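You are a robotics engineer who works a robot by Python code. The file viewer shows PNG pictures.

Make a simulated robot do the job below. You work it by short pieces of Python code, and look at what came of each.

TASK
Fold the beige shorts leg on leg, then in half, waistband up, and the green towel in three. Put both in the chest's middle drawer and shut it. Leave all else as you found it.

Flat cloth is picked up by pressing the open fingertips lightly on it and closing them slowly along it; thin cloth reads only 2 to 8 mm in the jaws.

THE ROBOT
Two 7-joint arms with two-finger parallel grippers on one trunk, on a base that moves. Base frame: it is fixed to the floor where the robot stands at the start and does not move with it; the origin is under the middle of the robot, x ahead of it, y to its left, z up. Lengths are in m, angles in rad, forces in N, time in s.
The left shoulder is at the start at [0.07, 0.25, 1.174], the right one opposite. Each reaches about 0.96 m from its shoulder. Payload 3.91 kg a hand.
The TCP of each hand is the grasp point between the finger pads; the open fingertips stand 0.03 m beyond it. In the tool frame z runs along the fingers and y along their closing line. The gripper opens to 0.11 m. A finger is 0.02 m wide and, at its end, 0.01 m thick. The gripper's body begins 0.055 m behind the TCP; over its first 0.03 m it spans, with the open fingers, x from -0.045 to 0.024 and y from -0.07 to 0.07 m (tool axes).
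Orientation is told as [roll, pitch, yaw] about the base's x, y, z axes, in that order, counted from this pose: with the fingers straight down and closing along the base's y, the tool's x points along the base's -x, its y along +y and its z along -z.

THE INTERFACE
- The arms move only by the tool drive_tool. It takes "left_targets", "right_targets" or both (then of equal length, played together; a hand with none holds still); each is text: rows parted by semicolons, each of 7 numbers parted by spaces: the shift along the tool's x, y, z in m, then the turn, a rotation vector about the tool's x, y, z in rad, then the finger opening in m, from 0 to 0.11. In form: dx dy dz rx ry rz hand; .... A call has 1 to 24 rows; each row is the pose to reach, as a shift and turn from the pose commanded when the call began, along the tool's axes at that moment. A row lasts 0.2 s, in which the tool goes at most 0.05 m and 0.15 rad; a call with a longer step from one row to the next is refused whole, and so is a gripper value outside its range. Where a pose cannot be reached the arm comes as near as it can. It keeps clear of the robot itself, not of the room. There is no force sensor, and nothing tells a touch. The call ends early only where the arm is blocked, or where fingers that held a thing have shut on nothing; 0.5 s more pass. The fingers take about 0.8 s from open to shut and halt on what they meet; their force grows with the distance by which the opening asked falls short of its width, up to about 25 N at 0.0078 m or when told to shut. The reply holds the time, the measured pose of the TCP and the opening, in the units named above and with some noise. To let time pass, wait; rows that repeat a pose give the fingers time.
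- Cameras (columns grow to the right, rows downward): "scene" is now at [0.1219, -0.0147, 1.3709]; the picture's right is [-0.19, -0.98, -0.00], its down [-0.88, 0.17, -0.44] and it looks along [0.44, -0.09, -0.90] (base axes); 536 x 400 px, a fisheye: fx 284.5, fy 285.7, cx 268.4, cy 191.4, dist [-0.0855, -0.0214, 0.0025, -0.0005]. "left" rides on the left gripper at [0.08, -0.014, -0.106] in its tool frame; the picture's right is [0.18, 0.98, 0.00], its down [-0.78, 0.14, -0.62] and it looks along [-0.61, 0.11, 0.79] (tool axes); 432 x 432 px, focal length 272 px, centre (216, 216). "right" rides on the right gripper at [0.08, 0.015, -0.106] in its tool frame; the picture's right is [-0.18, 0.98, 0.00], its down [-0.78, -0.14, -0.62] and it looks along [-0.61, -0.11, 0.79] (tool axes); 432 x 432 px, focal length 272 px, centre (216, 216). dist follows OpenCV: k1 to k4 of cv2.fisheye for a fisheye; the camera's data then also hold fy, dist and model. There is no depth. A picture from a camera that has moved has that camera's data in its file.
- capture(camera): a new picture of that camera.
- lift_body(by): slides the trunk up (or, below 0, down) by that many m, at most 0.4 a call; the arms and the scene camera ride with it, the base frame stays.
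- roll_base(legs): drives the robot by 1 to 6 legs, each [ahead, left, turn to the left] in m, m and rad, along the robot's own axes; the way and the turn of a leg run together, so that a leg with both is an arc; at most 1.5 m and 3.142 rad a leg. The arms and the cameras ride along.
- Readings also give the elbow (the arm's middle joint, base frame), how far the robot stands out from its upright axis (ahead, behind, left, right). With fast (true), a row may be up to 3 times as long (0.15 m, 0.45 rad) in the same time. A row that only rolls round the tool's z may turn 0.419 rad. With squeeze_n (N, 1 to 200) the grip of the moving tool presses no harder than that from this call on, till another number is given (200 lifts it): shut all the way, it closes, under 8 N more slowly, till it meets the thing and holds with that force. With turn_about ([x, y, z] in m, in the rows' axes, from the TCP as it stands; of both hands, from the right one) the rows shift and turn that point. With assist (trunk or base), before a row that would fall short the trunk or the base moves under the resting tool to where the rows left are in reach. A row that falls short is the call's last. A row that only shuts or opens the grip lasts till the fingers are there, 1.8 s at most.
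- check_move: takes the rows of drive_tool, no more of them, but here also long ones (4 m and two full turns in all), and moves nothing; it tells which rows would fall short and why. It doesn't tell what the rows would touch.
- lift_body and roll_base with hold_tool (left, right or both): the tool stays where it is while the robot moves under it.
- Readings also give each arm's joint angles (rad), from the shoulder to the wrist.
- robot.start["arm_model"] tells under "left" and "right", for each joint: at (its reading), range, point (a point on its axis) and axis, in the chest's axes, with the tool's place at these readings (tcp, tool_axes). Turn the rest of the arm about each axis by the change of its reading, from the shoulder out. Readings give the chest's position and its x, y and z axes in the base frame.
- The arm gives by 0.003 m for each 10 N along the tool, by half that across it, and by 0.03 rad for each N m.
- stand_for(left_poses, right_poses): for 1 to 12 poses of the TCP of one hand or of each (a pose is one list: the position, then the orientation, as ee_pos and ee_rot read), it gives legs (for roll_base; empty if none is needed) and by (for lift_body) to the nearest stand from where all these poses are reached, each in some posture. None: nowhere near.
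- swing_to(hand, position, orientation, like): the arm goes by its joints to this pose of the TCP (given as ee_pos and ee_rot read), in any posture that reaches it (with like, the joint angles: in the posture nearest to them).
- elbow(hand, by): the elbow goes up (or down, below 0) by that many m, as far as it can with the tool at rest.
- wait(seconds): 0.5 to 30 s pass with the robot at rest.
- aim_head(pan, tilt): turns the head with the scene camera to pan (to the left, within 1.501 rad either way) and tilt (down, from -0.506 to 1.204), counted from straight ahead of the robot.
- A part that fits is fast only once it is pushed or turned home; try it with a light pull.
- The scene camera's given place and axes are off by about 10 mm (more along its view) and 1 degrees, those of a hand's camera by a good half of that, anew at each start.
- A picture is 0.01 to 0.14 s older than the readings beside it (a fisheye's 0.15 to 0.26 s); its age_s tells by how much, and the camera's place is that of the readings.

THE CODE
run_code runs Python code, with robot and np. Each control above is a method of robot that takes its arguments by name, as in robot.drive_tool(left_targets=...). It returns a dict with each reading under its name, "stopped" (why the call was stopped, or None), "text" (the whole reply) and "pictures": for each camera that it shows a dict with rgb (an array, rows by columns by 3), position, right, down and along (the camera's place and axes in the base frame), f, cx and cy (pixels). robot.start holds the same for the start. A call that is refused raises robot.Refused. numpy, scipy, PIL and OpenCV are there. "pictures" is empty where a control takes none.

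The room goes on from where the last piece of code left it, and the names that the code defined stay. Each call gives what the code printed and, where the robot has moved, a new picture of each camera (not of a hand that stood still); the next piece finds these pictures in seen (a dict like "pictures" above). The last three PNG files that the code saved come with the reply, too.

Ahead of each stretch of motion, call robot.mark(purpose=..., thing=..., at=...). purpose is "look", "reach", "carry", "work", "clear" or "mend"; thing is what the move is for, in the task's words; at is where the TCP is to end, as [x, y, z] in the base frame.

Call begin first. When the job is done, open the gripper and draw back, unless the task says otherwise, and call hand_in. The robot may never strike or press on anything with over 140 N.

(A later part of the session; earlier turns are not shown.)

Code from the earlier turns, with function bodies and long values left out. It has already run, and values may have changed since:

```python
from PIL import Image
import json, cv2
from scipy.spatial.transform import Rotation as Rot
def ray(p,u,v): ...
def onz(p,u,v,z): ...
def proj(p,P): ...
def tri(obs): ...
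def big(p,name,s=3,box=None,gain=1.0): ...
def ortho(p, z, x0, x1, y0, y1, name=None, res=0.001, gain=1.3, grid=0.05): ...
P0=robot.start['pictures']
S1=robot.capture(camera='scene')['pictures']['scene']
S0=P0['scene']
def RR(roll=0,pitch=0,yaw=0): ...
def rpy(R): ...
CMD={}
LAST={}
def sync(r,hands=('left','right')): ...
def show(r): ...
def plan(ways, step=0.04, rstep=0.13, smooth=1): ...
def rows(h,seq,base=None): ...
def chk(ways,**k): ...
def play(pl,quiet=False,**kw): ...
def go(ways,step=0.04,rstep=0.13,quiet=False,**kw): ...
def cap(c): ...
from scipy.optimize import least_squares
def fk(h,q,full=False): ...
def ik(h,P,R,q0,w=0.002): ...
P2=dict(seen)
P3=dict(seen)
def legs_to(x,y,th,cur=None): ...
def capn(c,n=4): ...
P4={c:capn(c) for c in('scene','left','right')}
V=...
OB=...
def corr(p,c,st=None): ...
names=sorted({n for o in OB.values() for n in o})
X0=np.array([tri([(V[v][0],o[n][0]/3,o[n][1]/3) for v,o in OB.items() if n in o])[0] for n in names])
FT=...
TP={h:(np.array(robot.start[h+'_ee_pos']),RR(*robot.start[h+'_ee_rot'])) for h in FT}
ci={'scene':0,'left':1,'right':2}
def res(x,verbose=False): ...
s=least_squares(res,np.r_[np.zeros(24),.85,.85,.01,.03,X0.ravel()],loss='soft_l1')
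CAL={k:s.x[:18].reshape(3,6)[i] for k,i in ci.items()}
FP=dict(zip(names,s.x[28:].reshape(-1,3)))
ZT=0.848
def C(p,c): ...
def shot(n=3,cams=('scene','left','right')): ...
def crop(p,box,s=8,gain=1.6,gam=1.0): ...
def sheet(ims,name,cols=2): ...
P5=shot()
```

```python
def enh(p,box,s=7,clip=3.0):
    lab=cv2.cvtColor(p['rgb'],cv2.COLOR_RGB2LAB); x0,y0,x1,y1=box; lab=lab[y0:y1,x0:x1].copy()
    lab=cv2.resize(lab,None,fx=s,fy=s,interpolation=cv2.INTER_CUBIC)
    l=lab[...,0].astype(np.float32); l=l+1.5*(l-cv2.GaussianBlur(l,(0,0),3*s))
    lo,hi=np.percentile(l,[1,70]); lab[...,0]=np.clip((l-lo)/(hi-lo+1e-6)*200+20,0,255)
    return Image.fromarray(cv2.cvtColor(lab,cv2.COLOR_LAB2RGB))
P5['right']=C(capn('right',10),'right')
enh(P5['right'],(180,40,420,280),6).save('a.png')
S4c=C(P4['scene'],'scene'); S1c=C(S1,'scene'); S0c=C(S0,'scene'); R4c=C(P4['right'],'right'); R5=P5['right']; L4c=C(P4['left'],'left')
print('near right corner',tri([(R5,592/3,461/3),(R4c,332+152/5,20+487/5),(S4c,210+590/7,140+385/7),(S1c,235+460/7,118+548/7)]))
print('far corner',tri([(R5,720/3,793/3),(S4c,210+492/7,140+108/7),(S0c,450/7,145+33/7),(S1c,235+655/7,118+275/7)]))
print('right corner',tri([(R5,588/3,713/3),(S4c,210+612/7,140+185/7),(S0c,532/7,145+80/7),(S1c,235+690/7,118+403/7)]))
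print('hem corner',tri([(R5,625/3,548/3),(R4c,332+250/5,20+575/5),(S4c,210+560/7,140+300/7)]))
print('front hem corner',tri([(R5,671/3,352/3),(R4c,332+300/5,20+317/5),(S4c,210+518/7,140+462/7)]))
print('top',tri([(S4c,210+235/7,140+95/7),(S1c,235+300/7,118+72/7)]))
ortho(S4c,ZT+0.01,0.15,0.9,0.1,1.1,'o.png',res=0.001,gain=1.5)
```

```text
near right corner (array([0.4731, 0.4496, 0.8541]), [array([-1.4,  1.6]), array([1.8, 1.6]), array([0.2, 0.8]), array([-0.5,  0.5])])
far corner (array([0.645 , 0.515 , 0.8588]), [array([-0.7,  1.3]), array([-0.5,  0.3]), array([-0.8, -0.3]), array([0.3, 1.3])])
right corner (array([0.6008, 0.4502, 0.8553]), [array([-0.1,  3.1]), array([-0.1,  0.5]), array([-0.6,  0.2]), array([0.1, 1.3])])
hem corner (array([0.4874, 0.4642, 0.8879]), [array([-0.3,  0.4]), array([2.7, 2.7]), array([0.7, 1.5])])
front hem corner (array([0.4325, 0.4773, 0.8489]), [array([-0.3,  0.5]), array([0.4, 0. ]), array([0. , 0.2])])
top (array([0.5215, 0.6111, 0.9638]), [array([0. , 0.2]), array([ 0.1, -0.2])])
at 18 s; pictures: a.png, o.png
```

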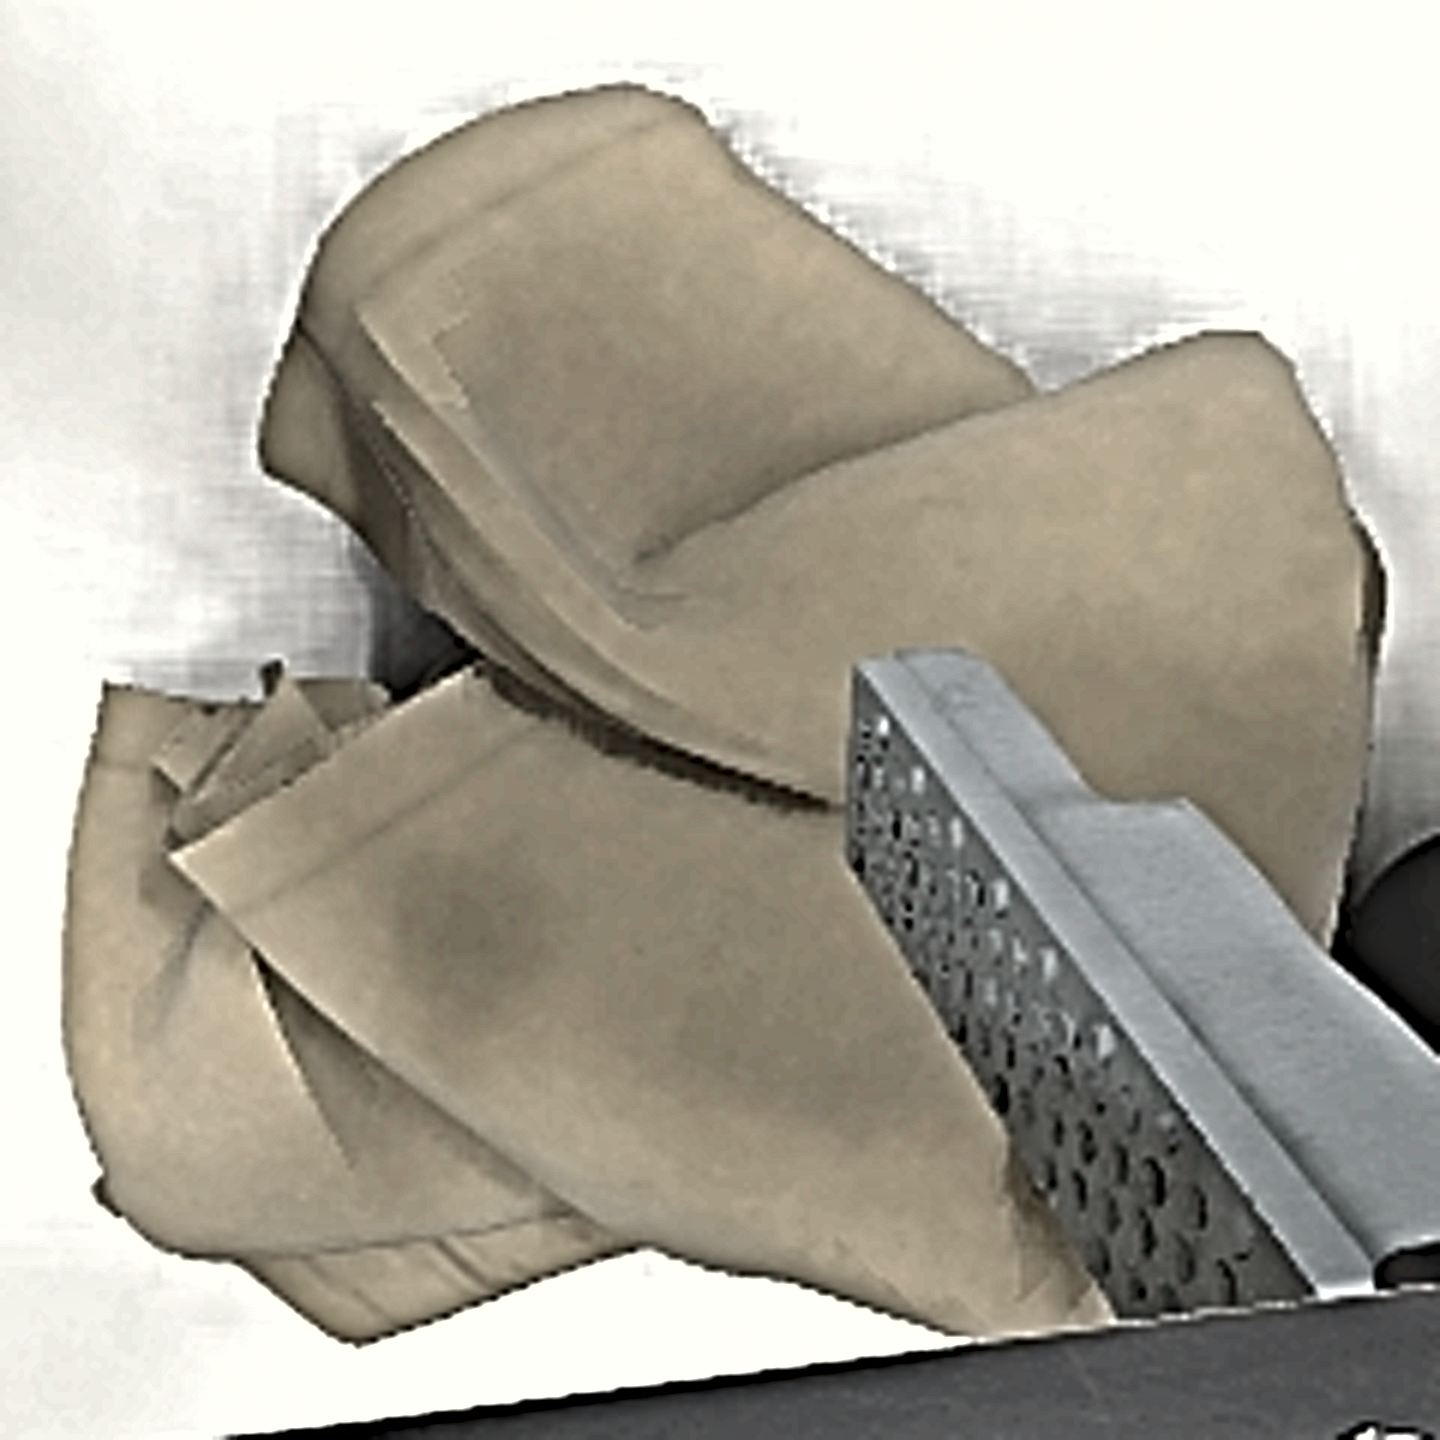

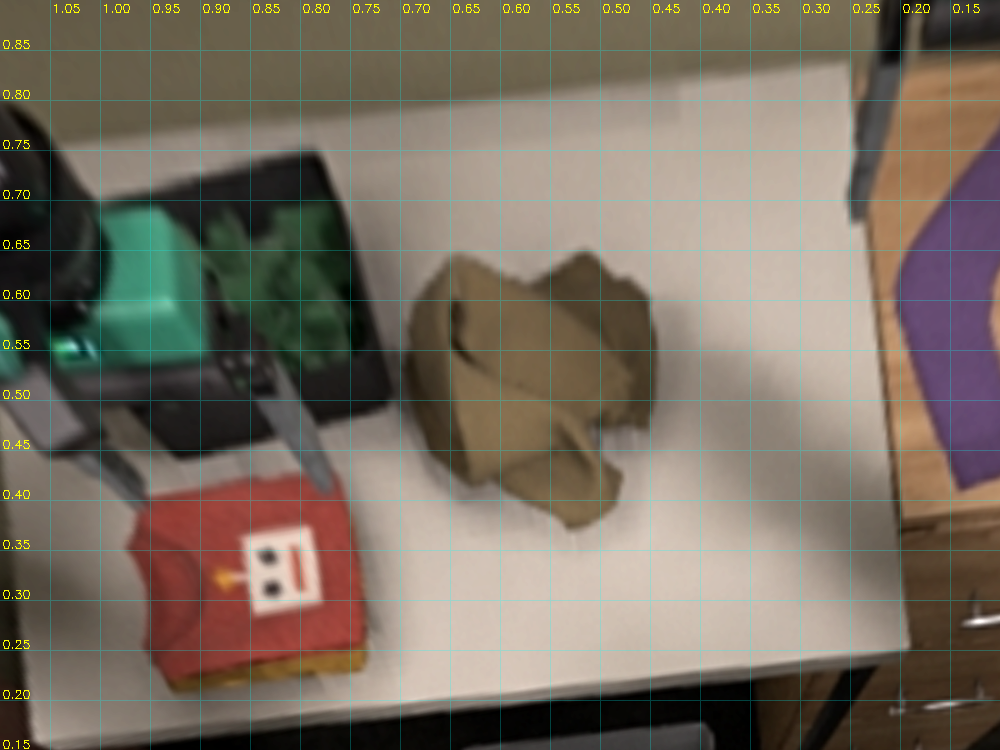

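```python
ortho(R5,ZT+0.008,0.33,0.72,0.38,0.75,'o.png',res=0.0004,gain=1.6)
print('basket',onz(S4c,620/3,1040/3,0.175),onz(S4c,765/3,1052/3,0.175),onz(S4c,905/3,1052/3,0.175),'base',onz(S4c,820/3,1082/3,0.17),onz(S4c,820/3,1082/3,0.25))
def chest(r=None,dz=0):
    r=r or LAST; return np.array(r['chest position'])+[0,0,dz],np.array(r['chest axes']).T
def ikw(h,P,R,q0=None,dz=0):
    c,A=chest(dz=dz); q0=np.array(LAST[h+'_joint angles']) if q0 is None else q0
    return ik(h,A.T@(np.array(P)-c),A.T@R,q0)
def tipose(tip,yaw,tilt,roll=0):
    # pose whose lowest fingertip edge is at tip; tilt>0: fingers point ahead
    R=RR(roll,-tilt,yaw); tip=np.array(tip,float)
    P=tip-R@[0.0095*np.sign(tilt)*min(1,abs(tilt)/0.1),0,0.03]
    return P,R
for dz in(0,-0.08,-0.13,-0.18):
    for t in(0.4,0.55,0.7):
        print(dz,t,ikw('right',*tipose([0.625,0.515,ZT],0.45,t),dz=dz))
```

```text
basket [0.0605 0.7746 0.175 ] [0.0879 0.5446 0.175 ] [0.1145 0.3282 0.175 ] base [0.0483 0.4528 0.17  ] [0.0396 0.4521 0.25  ]
0 0.4 (array([ 1.2602, -0.18  , -1.7779,  0.2421, -1.5809,  0.7899, -2.992 ]), np.float64(0.03695954010506662))
0 0.55 (array([ 1.2369, -0.1714, -1.7822,  0.2443, -1.5957,  0.6486, -2.992 ]), np.float64(0.015447278753774392))
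0 0.7 (array([ 1.1783, -0.1164, -1.5594,  0.3358, -1.9244,  0.5311, -2.8994]), np.float64(0.00016452795789118635))
-0.08 0.4 (array([ 1.3631, -0.1629, -1.7255,  0.2881, -1.5834,  0.9144, -2.992 ]), np.float64(0.018784303983422054))
-0.08 0.55 (array([ 1.305 , -0.0965, -1.5049,  0.4077, -1.8753,  0.8214, -2.9248]), np.float64(0.00011298542051939341))
-0.08 0.7 (array([ 1.2826,  0.0347, -1.565 ,  0.6709, -2.056 ,  0.6876, -2.6671]), np.float64(4.0296432339756994e-05))
-0.13 0.4 (array([ 1.427 , -0.1519, -1.6893,  0.3143, -1.5872,  0.9907, -2.992 ]), np.float64(0.01118720691333133))
-0.13 0.55 (array([ 1.3656, -0.0313, -1.4975,  0.5526, -1.9011,  0.904 , -2.844 ]), np.float64(6.380722991558461e-05))
-0.13 0.7 (array([ 1.3412,  0.0789, -1.5388,  0.7737, -2.0641,  0.7721, -2.6333]), np.float64(2.9191085644377253e-05))
-0.18 0.4 (array([ 1.4899, -0.1425, -1.6502,  0.3352, -1.5939,  1.0648, -2.992 ]), np.float64(0.006387386389385854))
-0.18 0.55 (array([ 1.426 ,  0.0027, -1.4782,  0.6307, -1.9004,  0.9791, -2.8115]), np.float64(4.9139965990925113e-05))
-0.18 0.7 (array([ 1.3993,  0.1064, -1.5097,  0.8398, -2.0508,  0.8495, -2.6253]), np.float64(2.4023471070499926e-05))
at 18 s; pictures: o.png
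```

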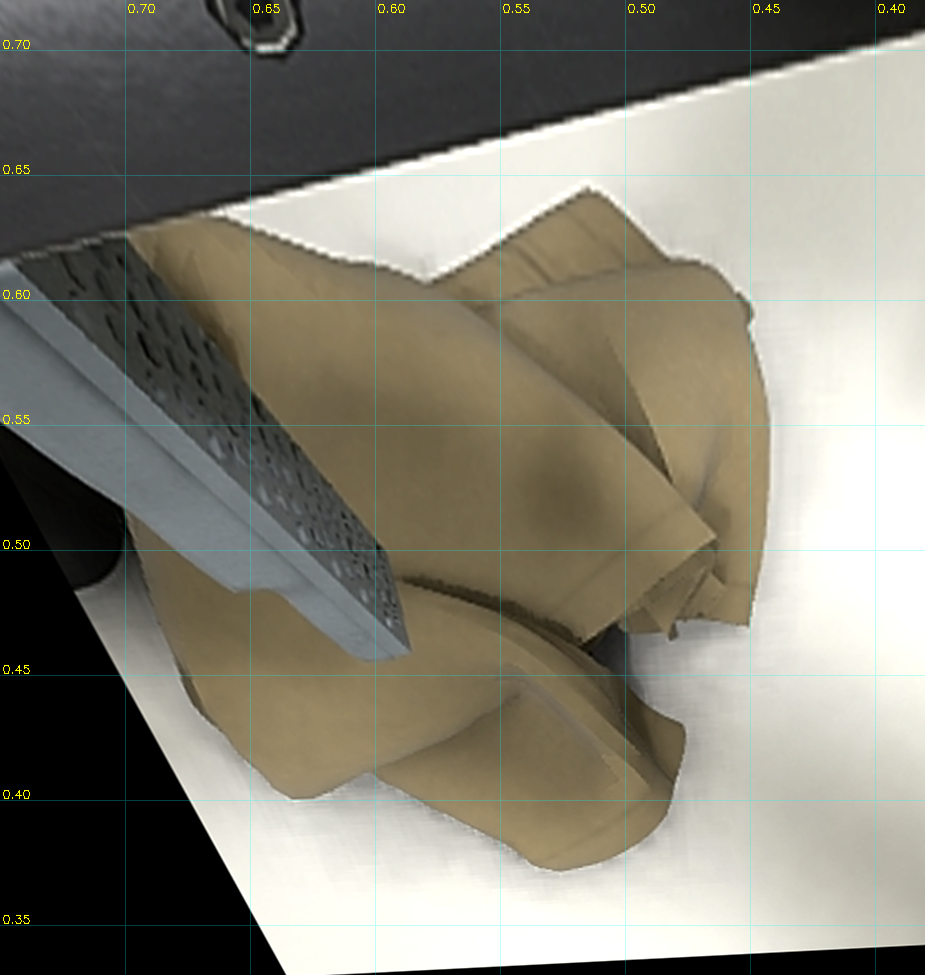

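```python
tipA=np.array([0.619,0.535,ZT]); yawA=0.50; tiltA=0.62
PA,RA=tipose(tipA,yawA,tiltA); print(PA,ikw('right',PA,RA,dz=-0.13))
robot.mark(purpose="reach",thing="beige shorts",at=[float(x) for x in PA])
r=robot.lift_body(by=-0.13,hold_tool='both'); sync(r); show(r)
pre=PA+[-0.02,-0.015,0.07]
w={'right':[(pre+[-0.05,-0.02,0.05],RR(0,-0.5,0.45),0.06),(pre,RA,0.046)]}
c=chk(w); 
if 'short' not in c['text']:
    r=go(w); P6=shot(cams=('scene','right')); big(P6['right'],'r.png',3,gain=1.4)
```

```text
[0.6105 0.5303 0.8779] (array([ 1.3515, -0.005 , -1.51  ,  0.6451, -1.949 ,  0.8355, -2.8014]), np.float64(4.775692920044749e-05))
t 20.9 stopped None base [-0.2497, 0.4223, 0.095] chest z 1.1737
  left [0.2316, 0.7204, 1.1204] [0.002, 0.005, 0.094] gap 0.1099 err mm [0. 0. 0.] q [1.738, 0.929, -1.391, 1.988, 1.792, -1.817, 1.093]
  right [0.4193, 0.471, 1.0318] [-0.002, -0.002, 0.246] gap 0.1099 err mm [0. 0. 0.] q [1.545, 0.232, -1.389, 1.285, -1.651, 1.73, -2.248]
6 rows: every row is in reach
t 22.7 stopped None base [-0.2497, 0.4222, 0.095] chest z 1.1738
  left [0.2301, 0.7199, 1.1199] [0.002, 0.003, 0.094] gap 0.1099 err mm [-1.5 -0.5 -0.5] q [1.737, 0.93, -1.391, 1.991, 1.792, -1.815, 1.094]
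  right [0.589, 0.5153, 0.9476] [0.0, -0.616, 0.501] gap 0.0458 err mm [-1.5 -0.  -0.3] q [1.415, 0.129, -1.45, 0.932, -2.021, 0.991, -2.67]
at 23 s; pictures: scene, right, r.png
```

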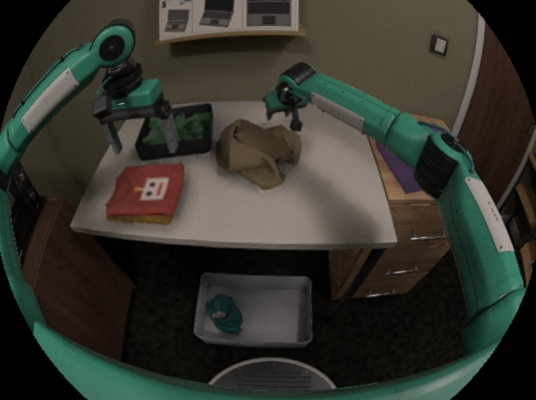

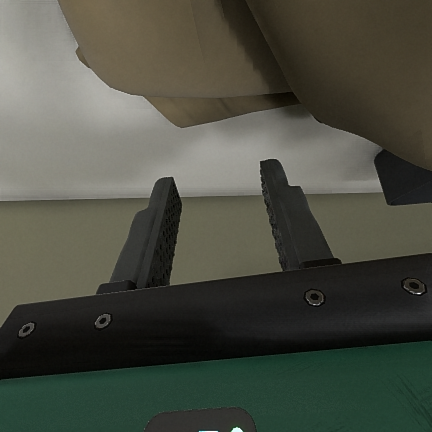

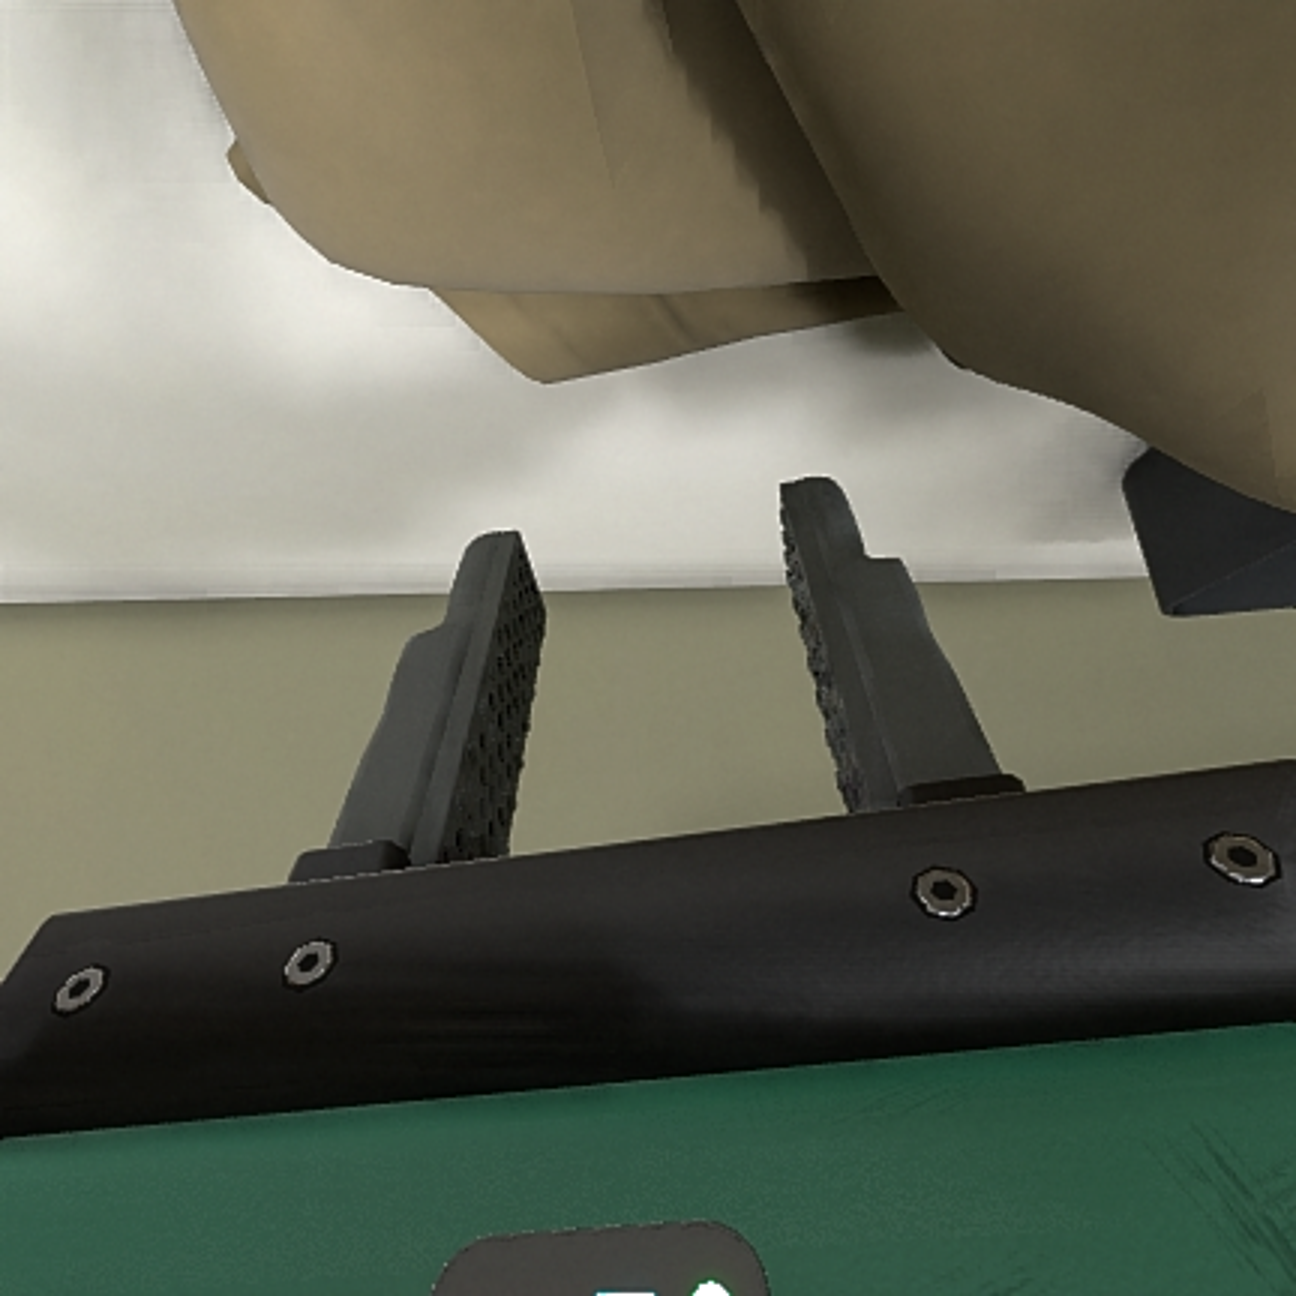

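```python
R6=P6['right']
print(tri([(R6,545/3,383/3),(R5,720/3,793/3)]))
print(tri([(R6,228/3,155/3),(R5,588/3,713/3)]))
def overlay(p,poses,name,s=3,gain=1.4,pts=()):
    im=cv2.resize(np.clip(p['rgb'].astype(float)*gain,0,255).astype(np.uint8),None,fx=s,fy=s,interpolation=cv2.INTER_CUBIC)
    for P,R,g in poses:
        for sg in(-1,1):
            q=np.array([P+R@[x,sg*y,0.03] for x,y in[(.01,g/2),(.01,g/2+.01),(-.01,g/2+.01),(-.01,g/2)]])
            cv2.polylines(im,[(proj(p,q)*s).astype(np.int32)],True,(255,0,0),1)
    for q in pts: cv2.circle(im,tuple((proj(p,np.array(q))*s).astype(int).tolist()),4,(0,255,255),1)
    Image.fromarray(im).save(name)
overlay(R6,[(PA+[0,0,0.004],RA,0.046)],'r.png'); overlay(R5,[(PA+[0,0,0.004],RA,0.046)],'r5.png')
```

```text
(array([0.6384, 0.5149, 0.8625]), [array([ 0.4, -0.4]), array([-0.2,  0.2])])
(array([0.6015, 0.4501, 0.8493]), [array([-0.2, -1.4]), array([0. , 0.4])])
at 23 s; pictures: r.png, r5.png
```

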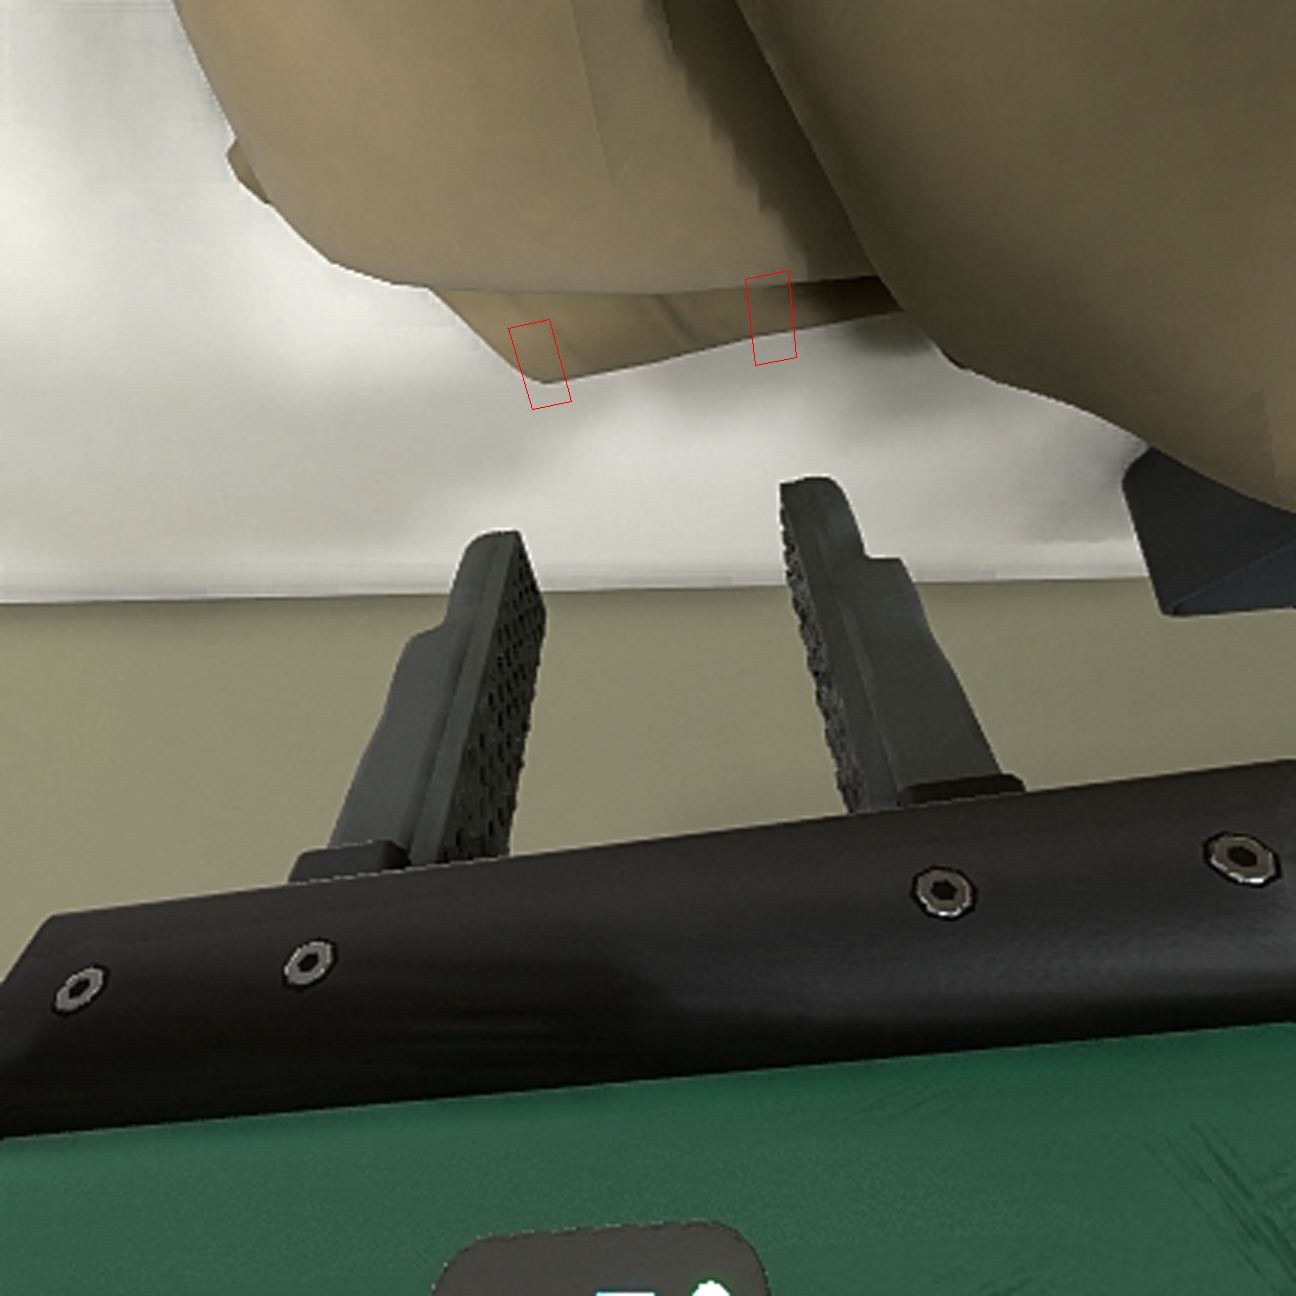

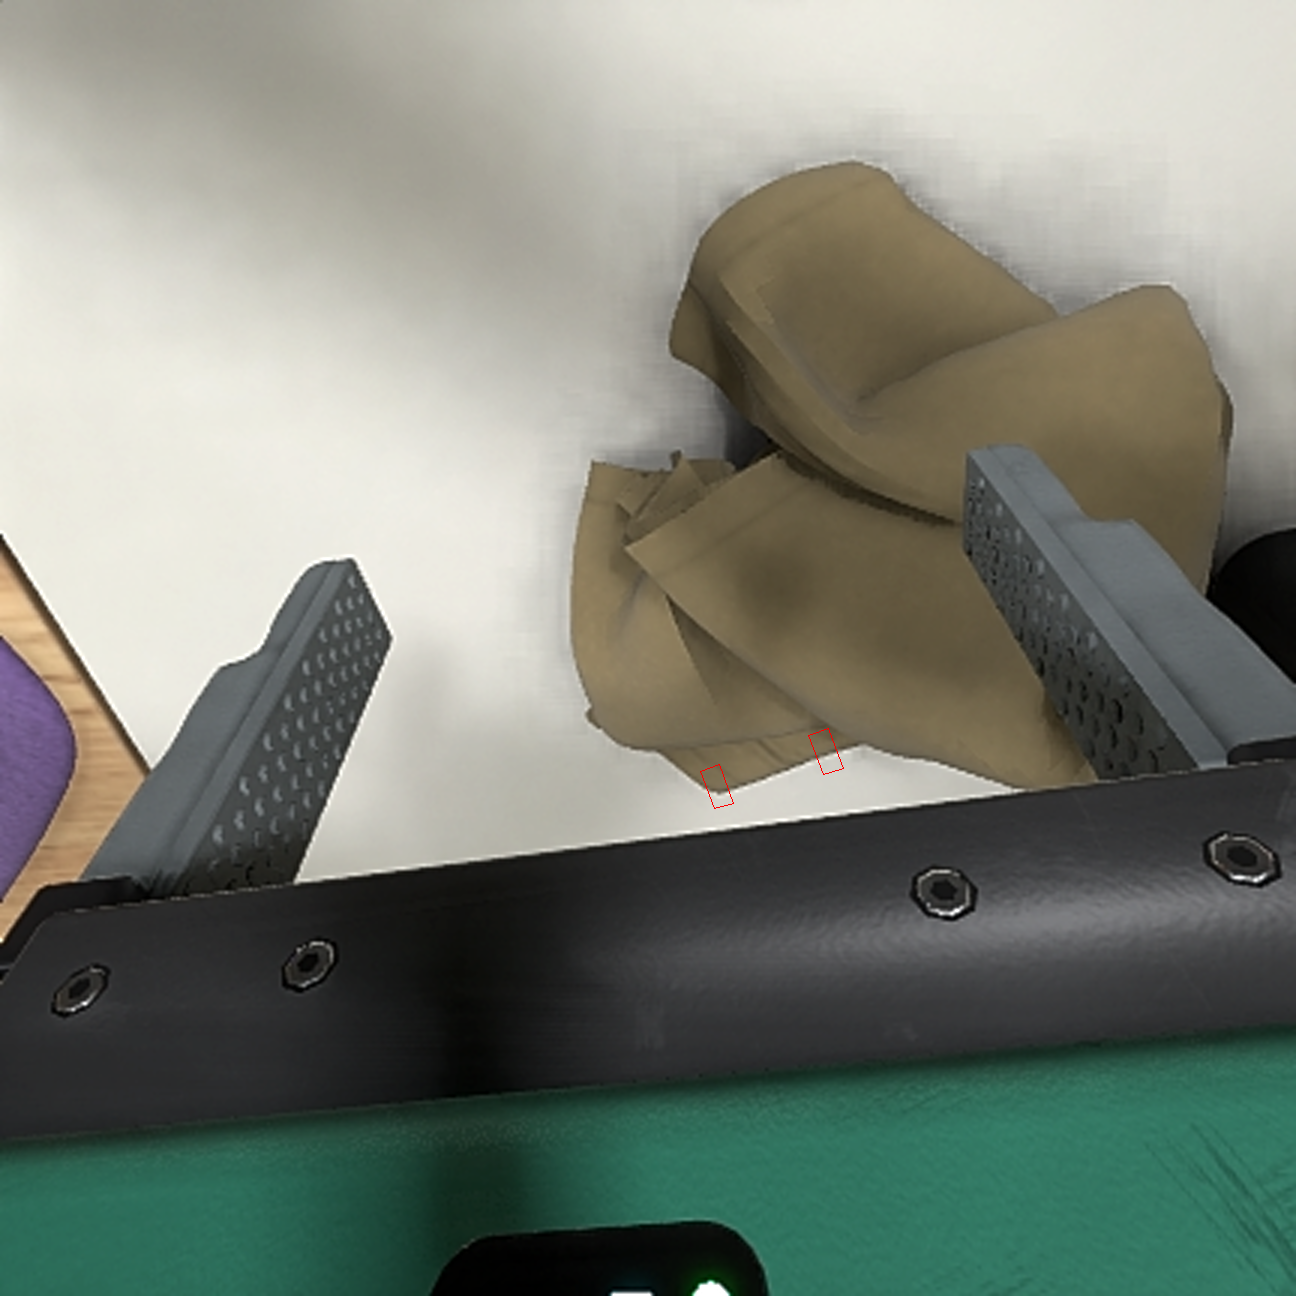

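```python
tipA=np.array([0.6165,0.532,ZT+0.001]); PA,RA=tipose(tipA,yawA,tiltA)
r=go({'right':[(PA+[0.006,0.003,0.022],RA,0.046),(PA,RA,0.046)]},step=[0.025,0.008])
P7=shot(cams=('scene','right')); big(P7['right'],'r.png',3,gain=1.6)
```

```text
t 24.2 stopped None base [-0.2497, 0.4223, 0.095] chest z 1.1739
  left [0.2303, 0.7202, 1.1198] [0.002, 0.003, 0.094] gap 0.1099 err mm [-1.3 -0.2 -0.6] q [1.737, 0.93, -1.391, 1.99, 1.792, -1.813, 1.094]
  right [0.6075, 0.5285, 0.8806] [0.0, -0.62, 0.501] gap 0.0458 err mm [-0.5  1.2  1.7] q [1.34, 0.017, -1.466, 0.7, -2.009, 0.864, -2.777]
at 24 s; pictures: scene, right, r.png
```

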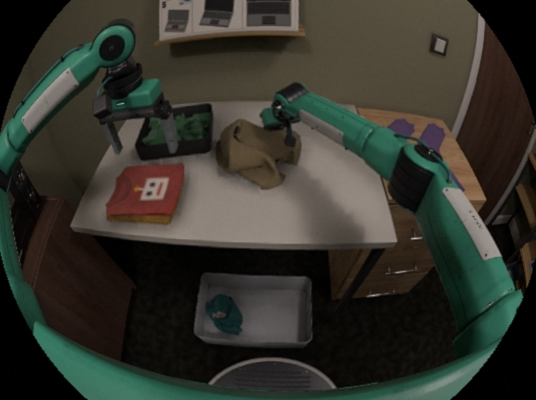

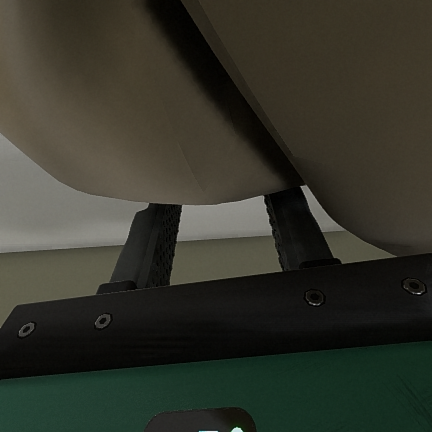

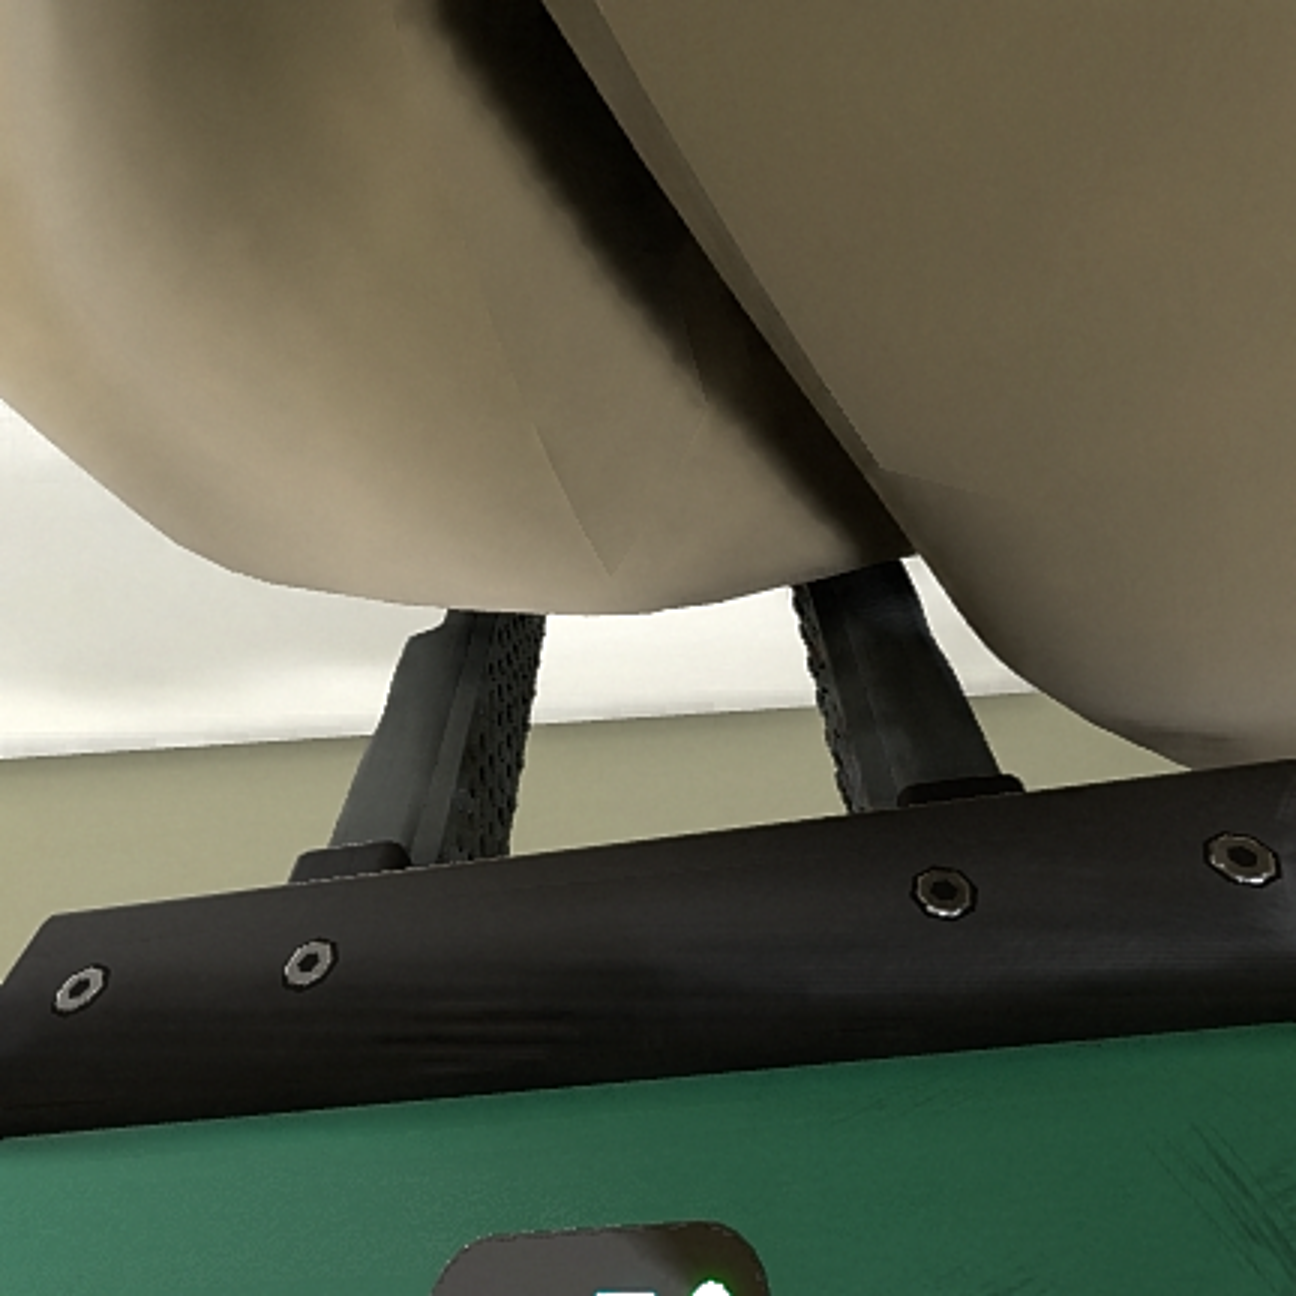

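```python
def seqgrip(hands,gs,dz=None):
    pl={h:[(CMD[h][0]+[0,0,0 if dz is None else dz[i]],CMD[h][1],g) for i,g in enumerate(gs)] for h in hands}
    return play(pl)
r=go({'right':[(PA+[0,0,-0.004],)]})
e=np.array(r['right_ee_pos'])-CMD['right'][0]
if e[2]<0.003:
    r=go({'right':[(PA+[0,0,-0.007],)]})
```

```text
t 24.7 stopped None base [-0.2497, 0.4223, 0.095] chest z 1.1741
  left [0.2296, 0.7202, 1.12] [0.002, 0.003, 0.094] gap 0.1099 err mm [-2.  -0.2 -0.4] q [1.737, 0.93, -1.393, 1.99, 1.792, -1.813, 1.094]
  right [0.6075, 0.5285, 0.8797] [0.003, -0.627, 0.499] gap 0.0458 err mm [-0.5  1.2  4.8] q [1.337, 0.016, -1.464, 0.695, -2.009, 0.855, -2.779]
at 25 s; pictures: scene
```

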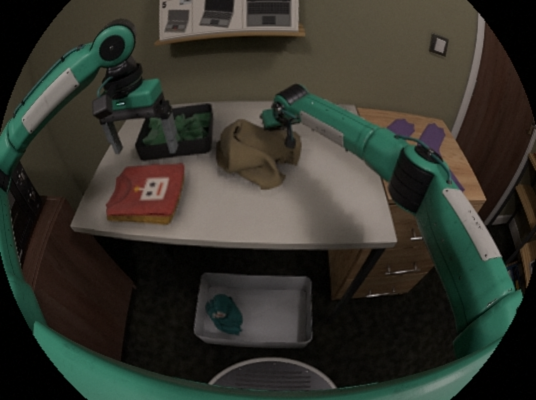

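```python
gs=[0.041,0.035,0.029,0.023,0.017,0.011,0.005,0,0]
r=seqgrip(['right'],gs,[0.002]*len(gs))
r=go({'right':[(CMD['right'][0]+[0.005,-0.01,0.05],)]},step=0.015)
P8=shot(cams=('scene','right')); big(P8['right'],'r.png',2,gain=1.6)
```

```text
t 26.9 stopped None base [-0.2497, 0.4222, 0.095] chest z 1.1739
  left [0.23, 0.7202, 1.1198] [0.002, 0.003, 0.094] gap 0.1099 err mm [-1.6 -0.2 -0.6] q [1.735, 0.93, -1.393, 1.988, 1.792, -1.813, 1.093]
  right [0.6071, 0.5276, 0.8814] [0.001, -0.626, 0.504] gap 0.0093 err mm [-0.9  0.3  4.5] q [1.339, 0.021, -1.466, 0.702, -2.007, 0.857, -2.78]
t 28.9 stopped None base [-0.2497, 0.4222, 0.095] chest z 1.1738
  left [0.2309, 0.7202, 1.1197] [0.002, 0.005, 0.094] gap 0.1099 err mm [-0.7 -0.2 -0.7] q [1.737, 0.93, -1.391, 1.991, 1.792, -1.815, 1.094]
  right [0.6114, 0.5174, 0.9256] [0.005, -0.619, 0.501] gap 0.0075 err mm [-1.6  0.1 -1.3] q [1.396, 0.063, -1.452, 0.766, -1.976, 0.927, -2.775]
at 31 s; pictures: scene, right, r.png
```

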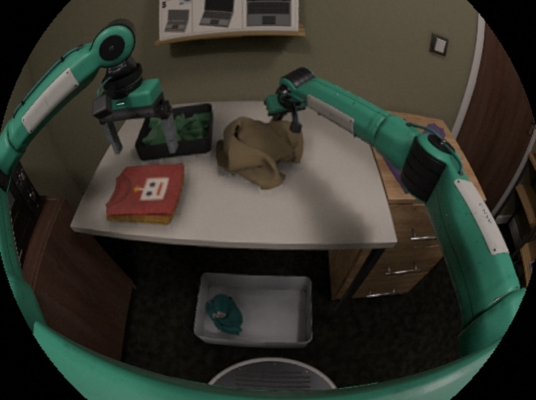

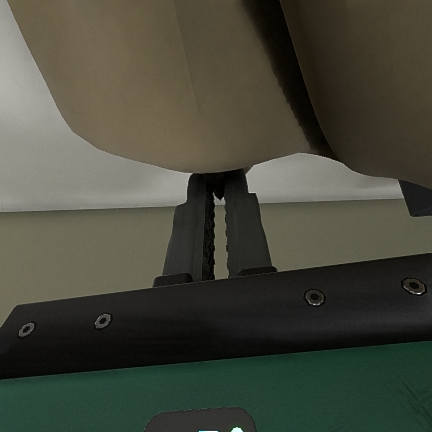

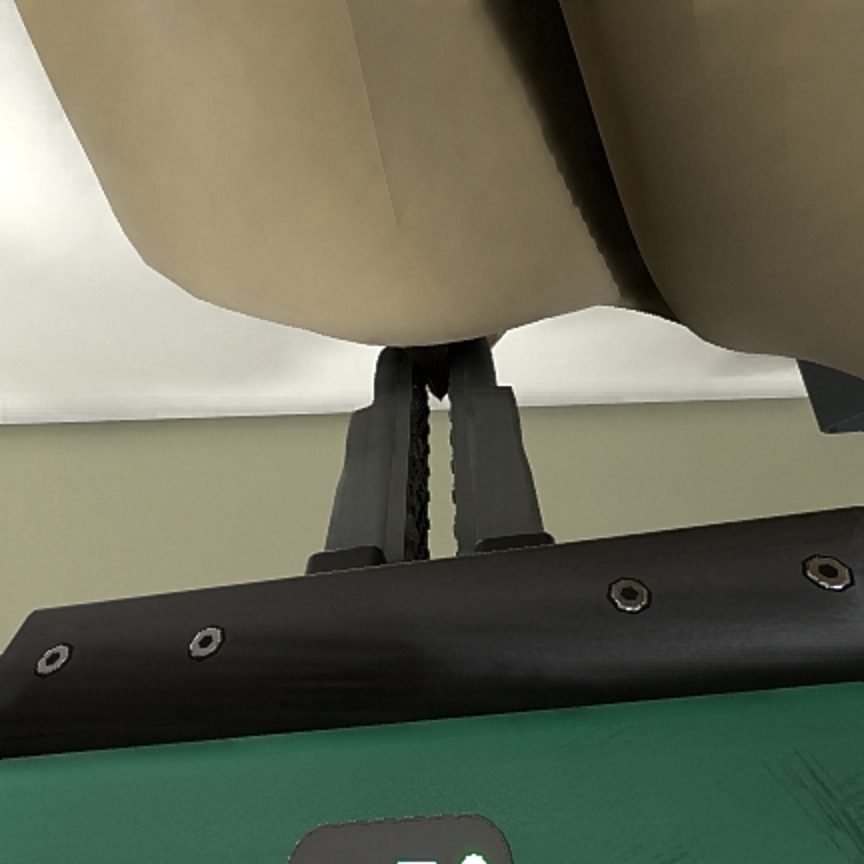

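```python
print('shelf R',tri([(S4c,910/3,217/3),(S1c,1115/3,217/3)]),'shelf L',tri([(S4c,485/3,235/3),(S1c,770/3,108/3)]))
w={'right':[([0.585,0.49,1.0],),([0.52,0.44,1.13],RR(0,-0.62,0.4)),([0.45,0.40,1.33],RR(0,-0.7,0.3))]}
robot.mark(purpose="work",thing="beige shorts",at=[0.45,0.40,1.33])
c=chk(w,step=0.03)
if 'short' not in c['text']:
    r=go(w,step=0.03); P9=shot(); big(P9['scene'],'s.png',3,gain=1.5)
```

```text
shelf R (array([0.699 , 0.4535, 1.1608]), [array([-0. ,  0.3]), array([ 0.2, -0.3])]) shelf L (array([0.6542, 0.9068, 1.1599]), [array([ 0. , -0.2]), array([-0.1,  0.2])])
16 rows: every row is in reach
t 35.1 stopped None base [-0.2497, 0.4223, 0.095] chest z 1.1735
  left [0.2314, 0.72, 1.1194] [0.002, 0.005, 0.094] gap 0.1099 err mm [-0.2 -0.4 -1. ] q [1.737, 0.93, -1.393, 1.988, 1.792, -1.815, 1.093]
  right [0.4508, 0.3989, 1.3291] [0.005, -0.696, 0.3] gap 0.007 err mm [ 0.8 -1.1 -0.9] q [1.908, 0.445, -1.25, 1.466, -1.827, 1.583, -2.344]
at 38 s; pictures: scene, right, s.png
```

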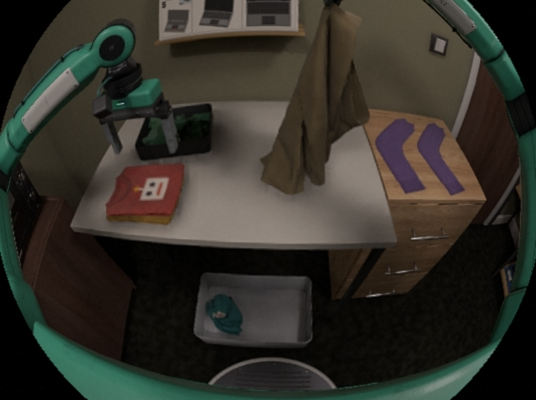

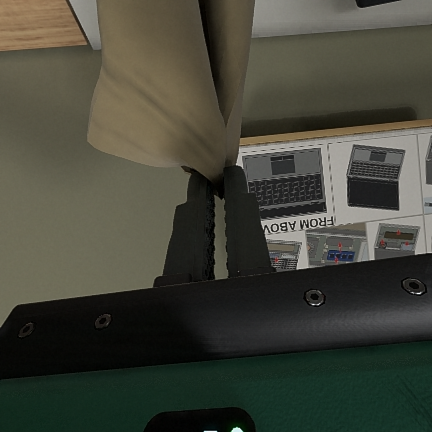

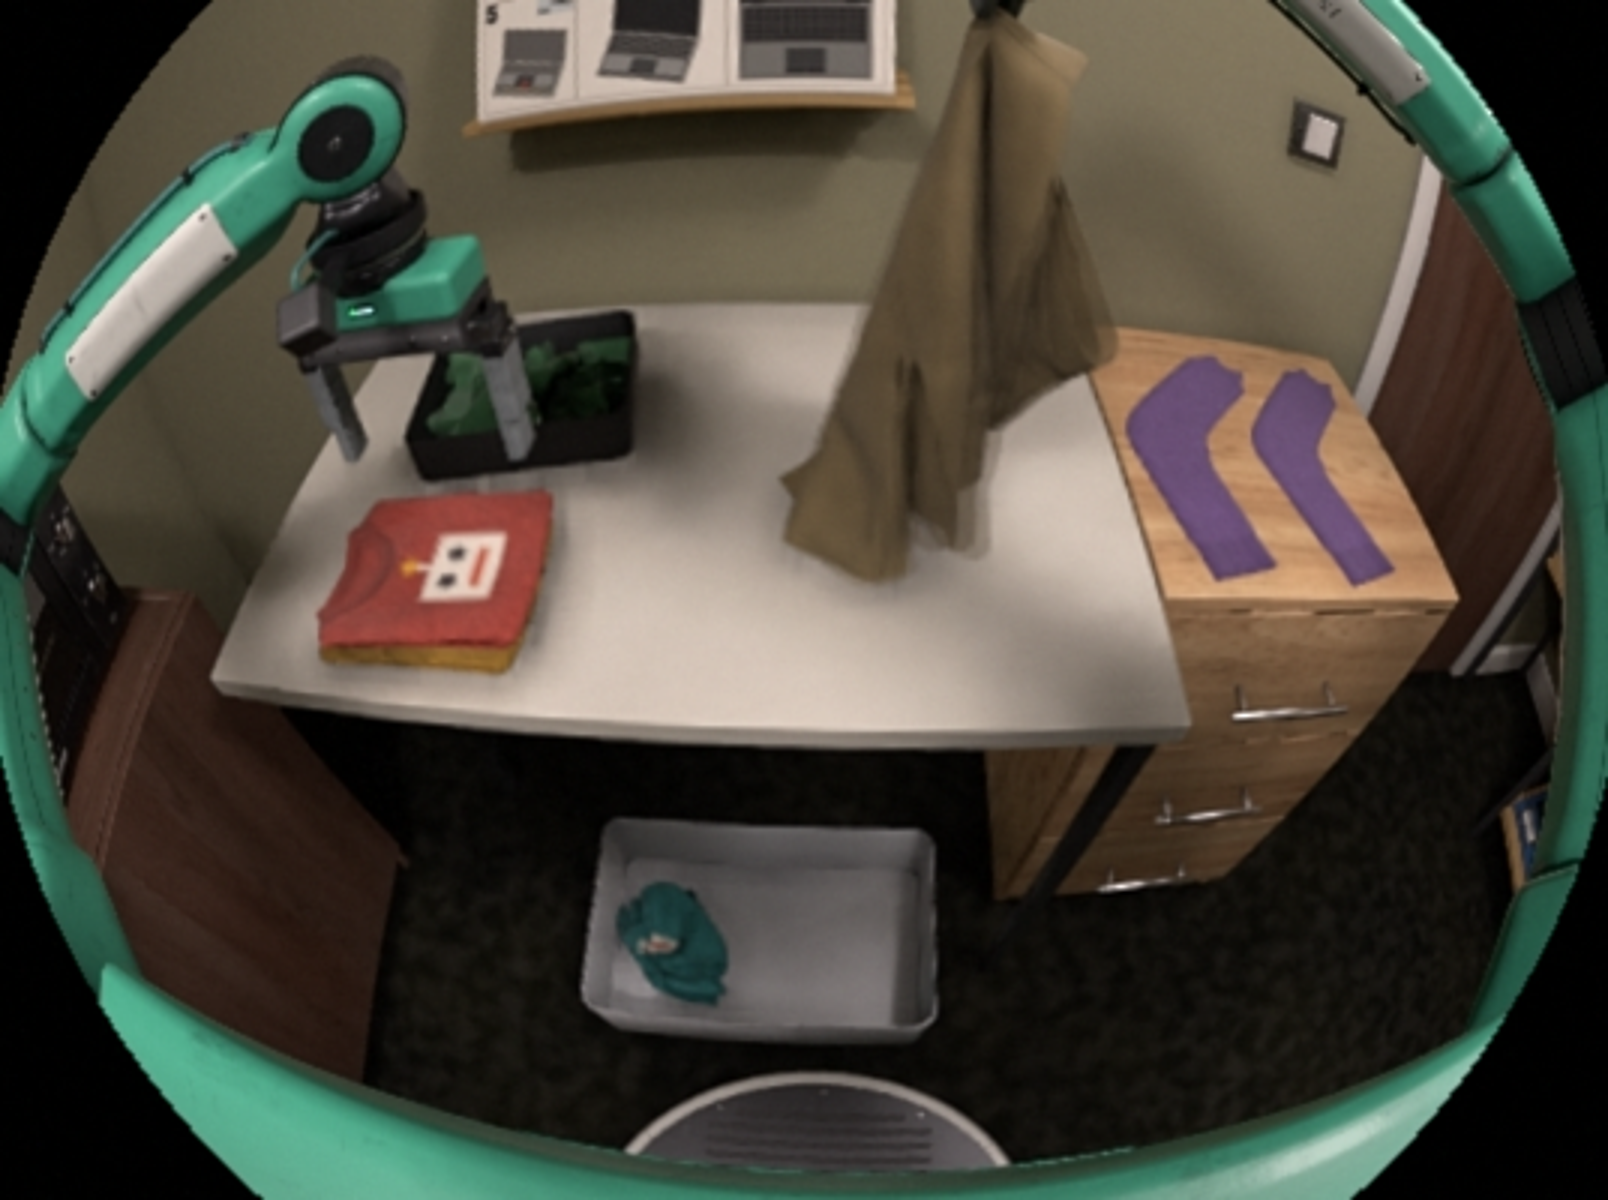

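```python
P9=shot(6)
crop(P9['scene'],(240,0,400,210),7,2.0).save('s.png'); crop(P9['right'],(40,0,340,240),4,1.6).save('r.png'); big(P9['left'],'l.png',2)
```

```text
at 40 s; pictures: s.png, r.png, l.png
```

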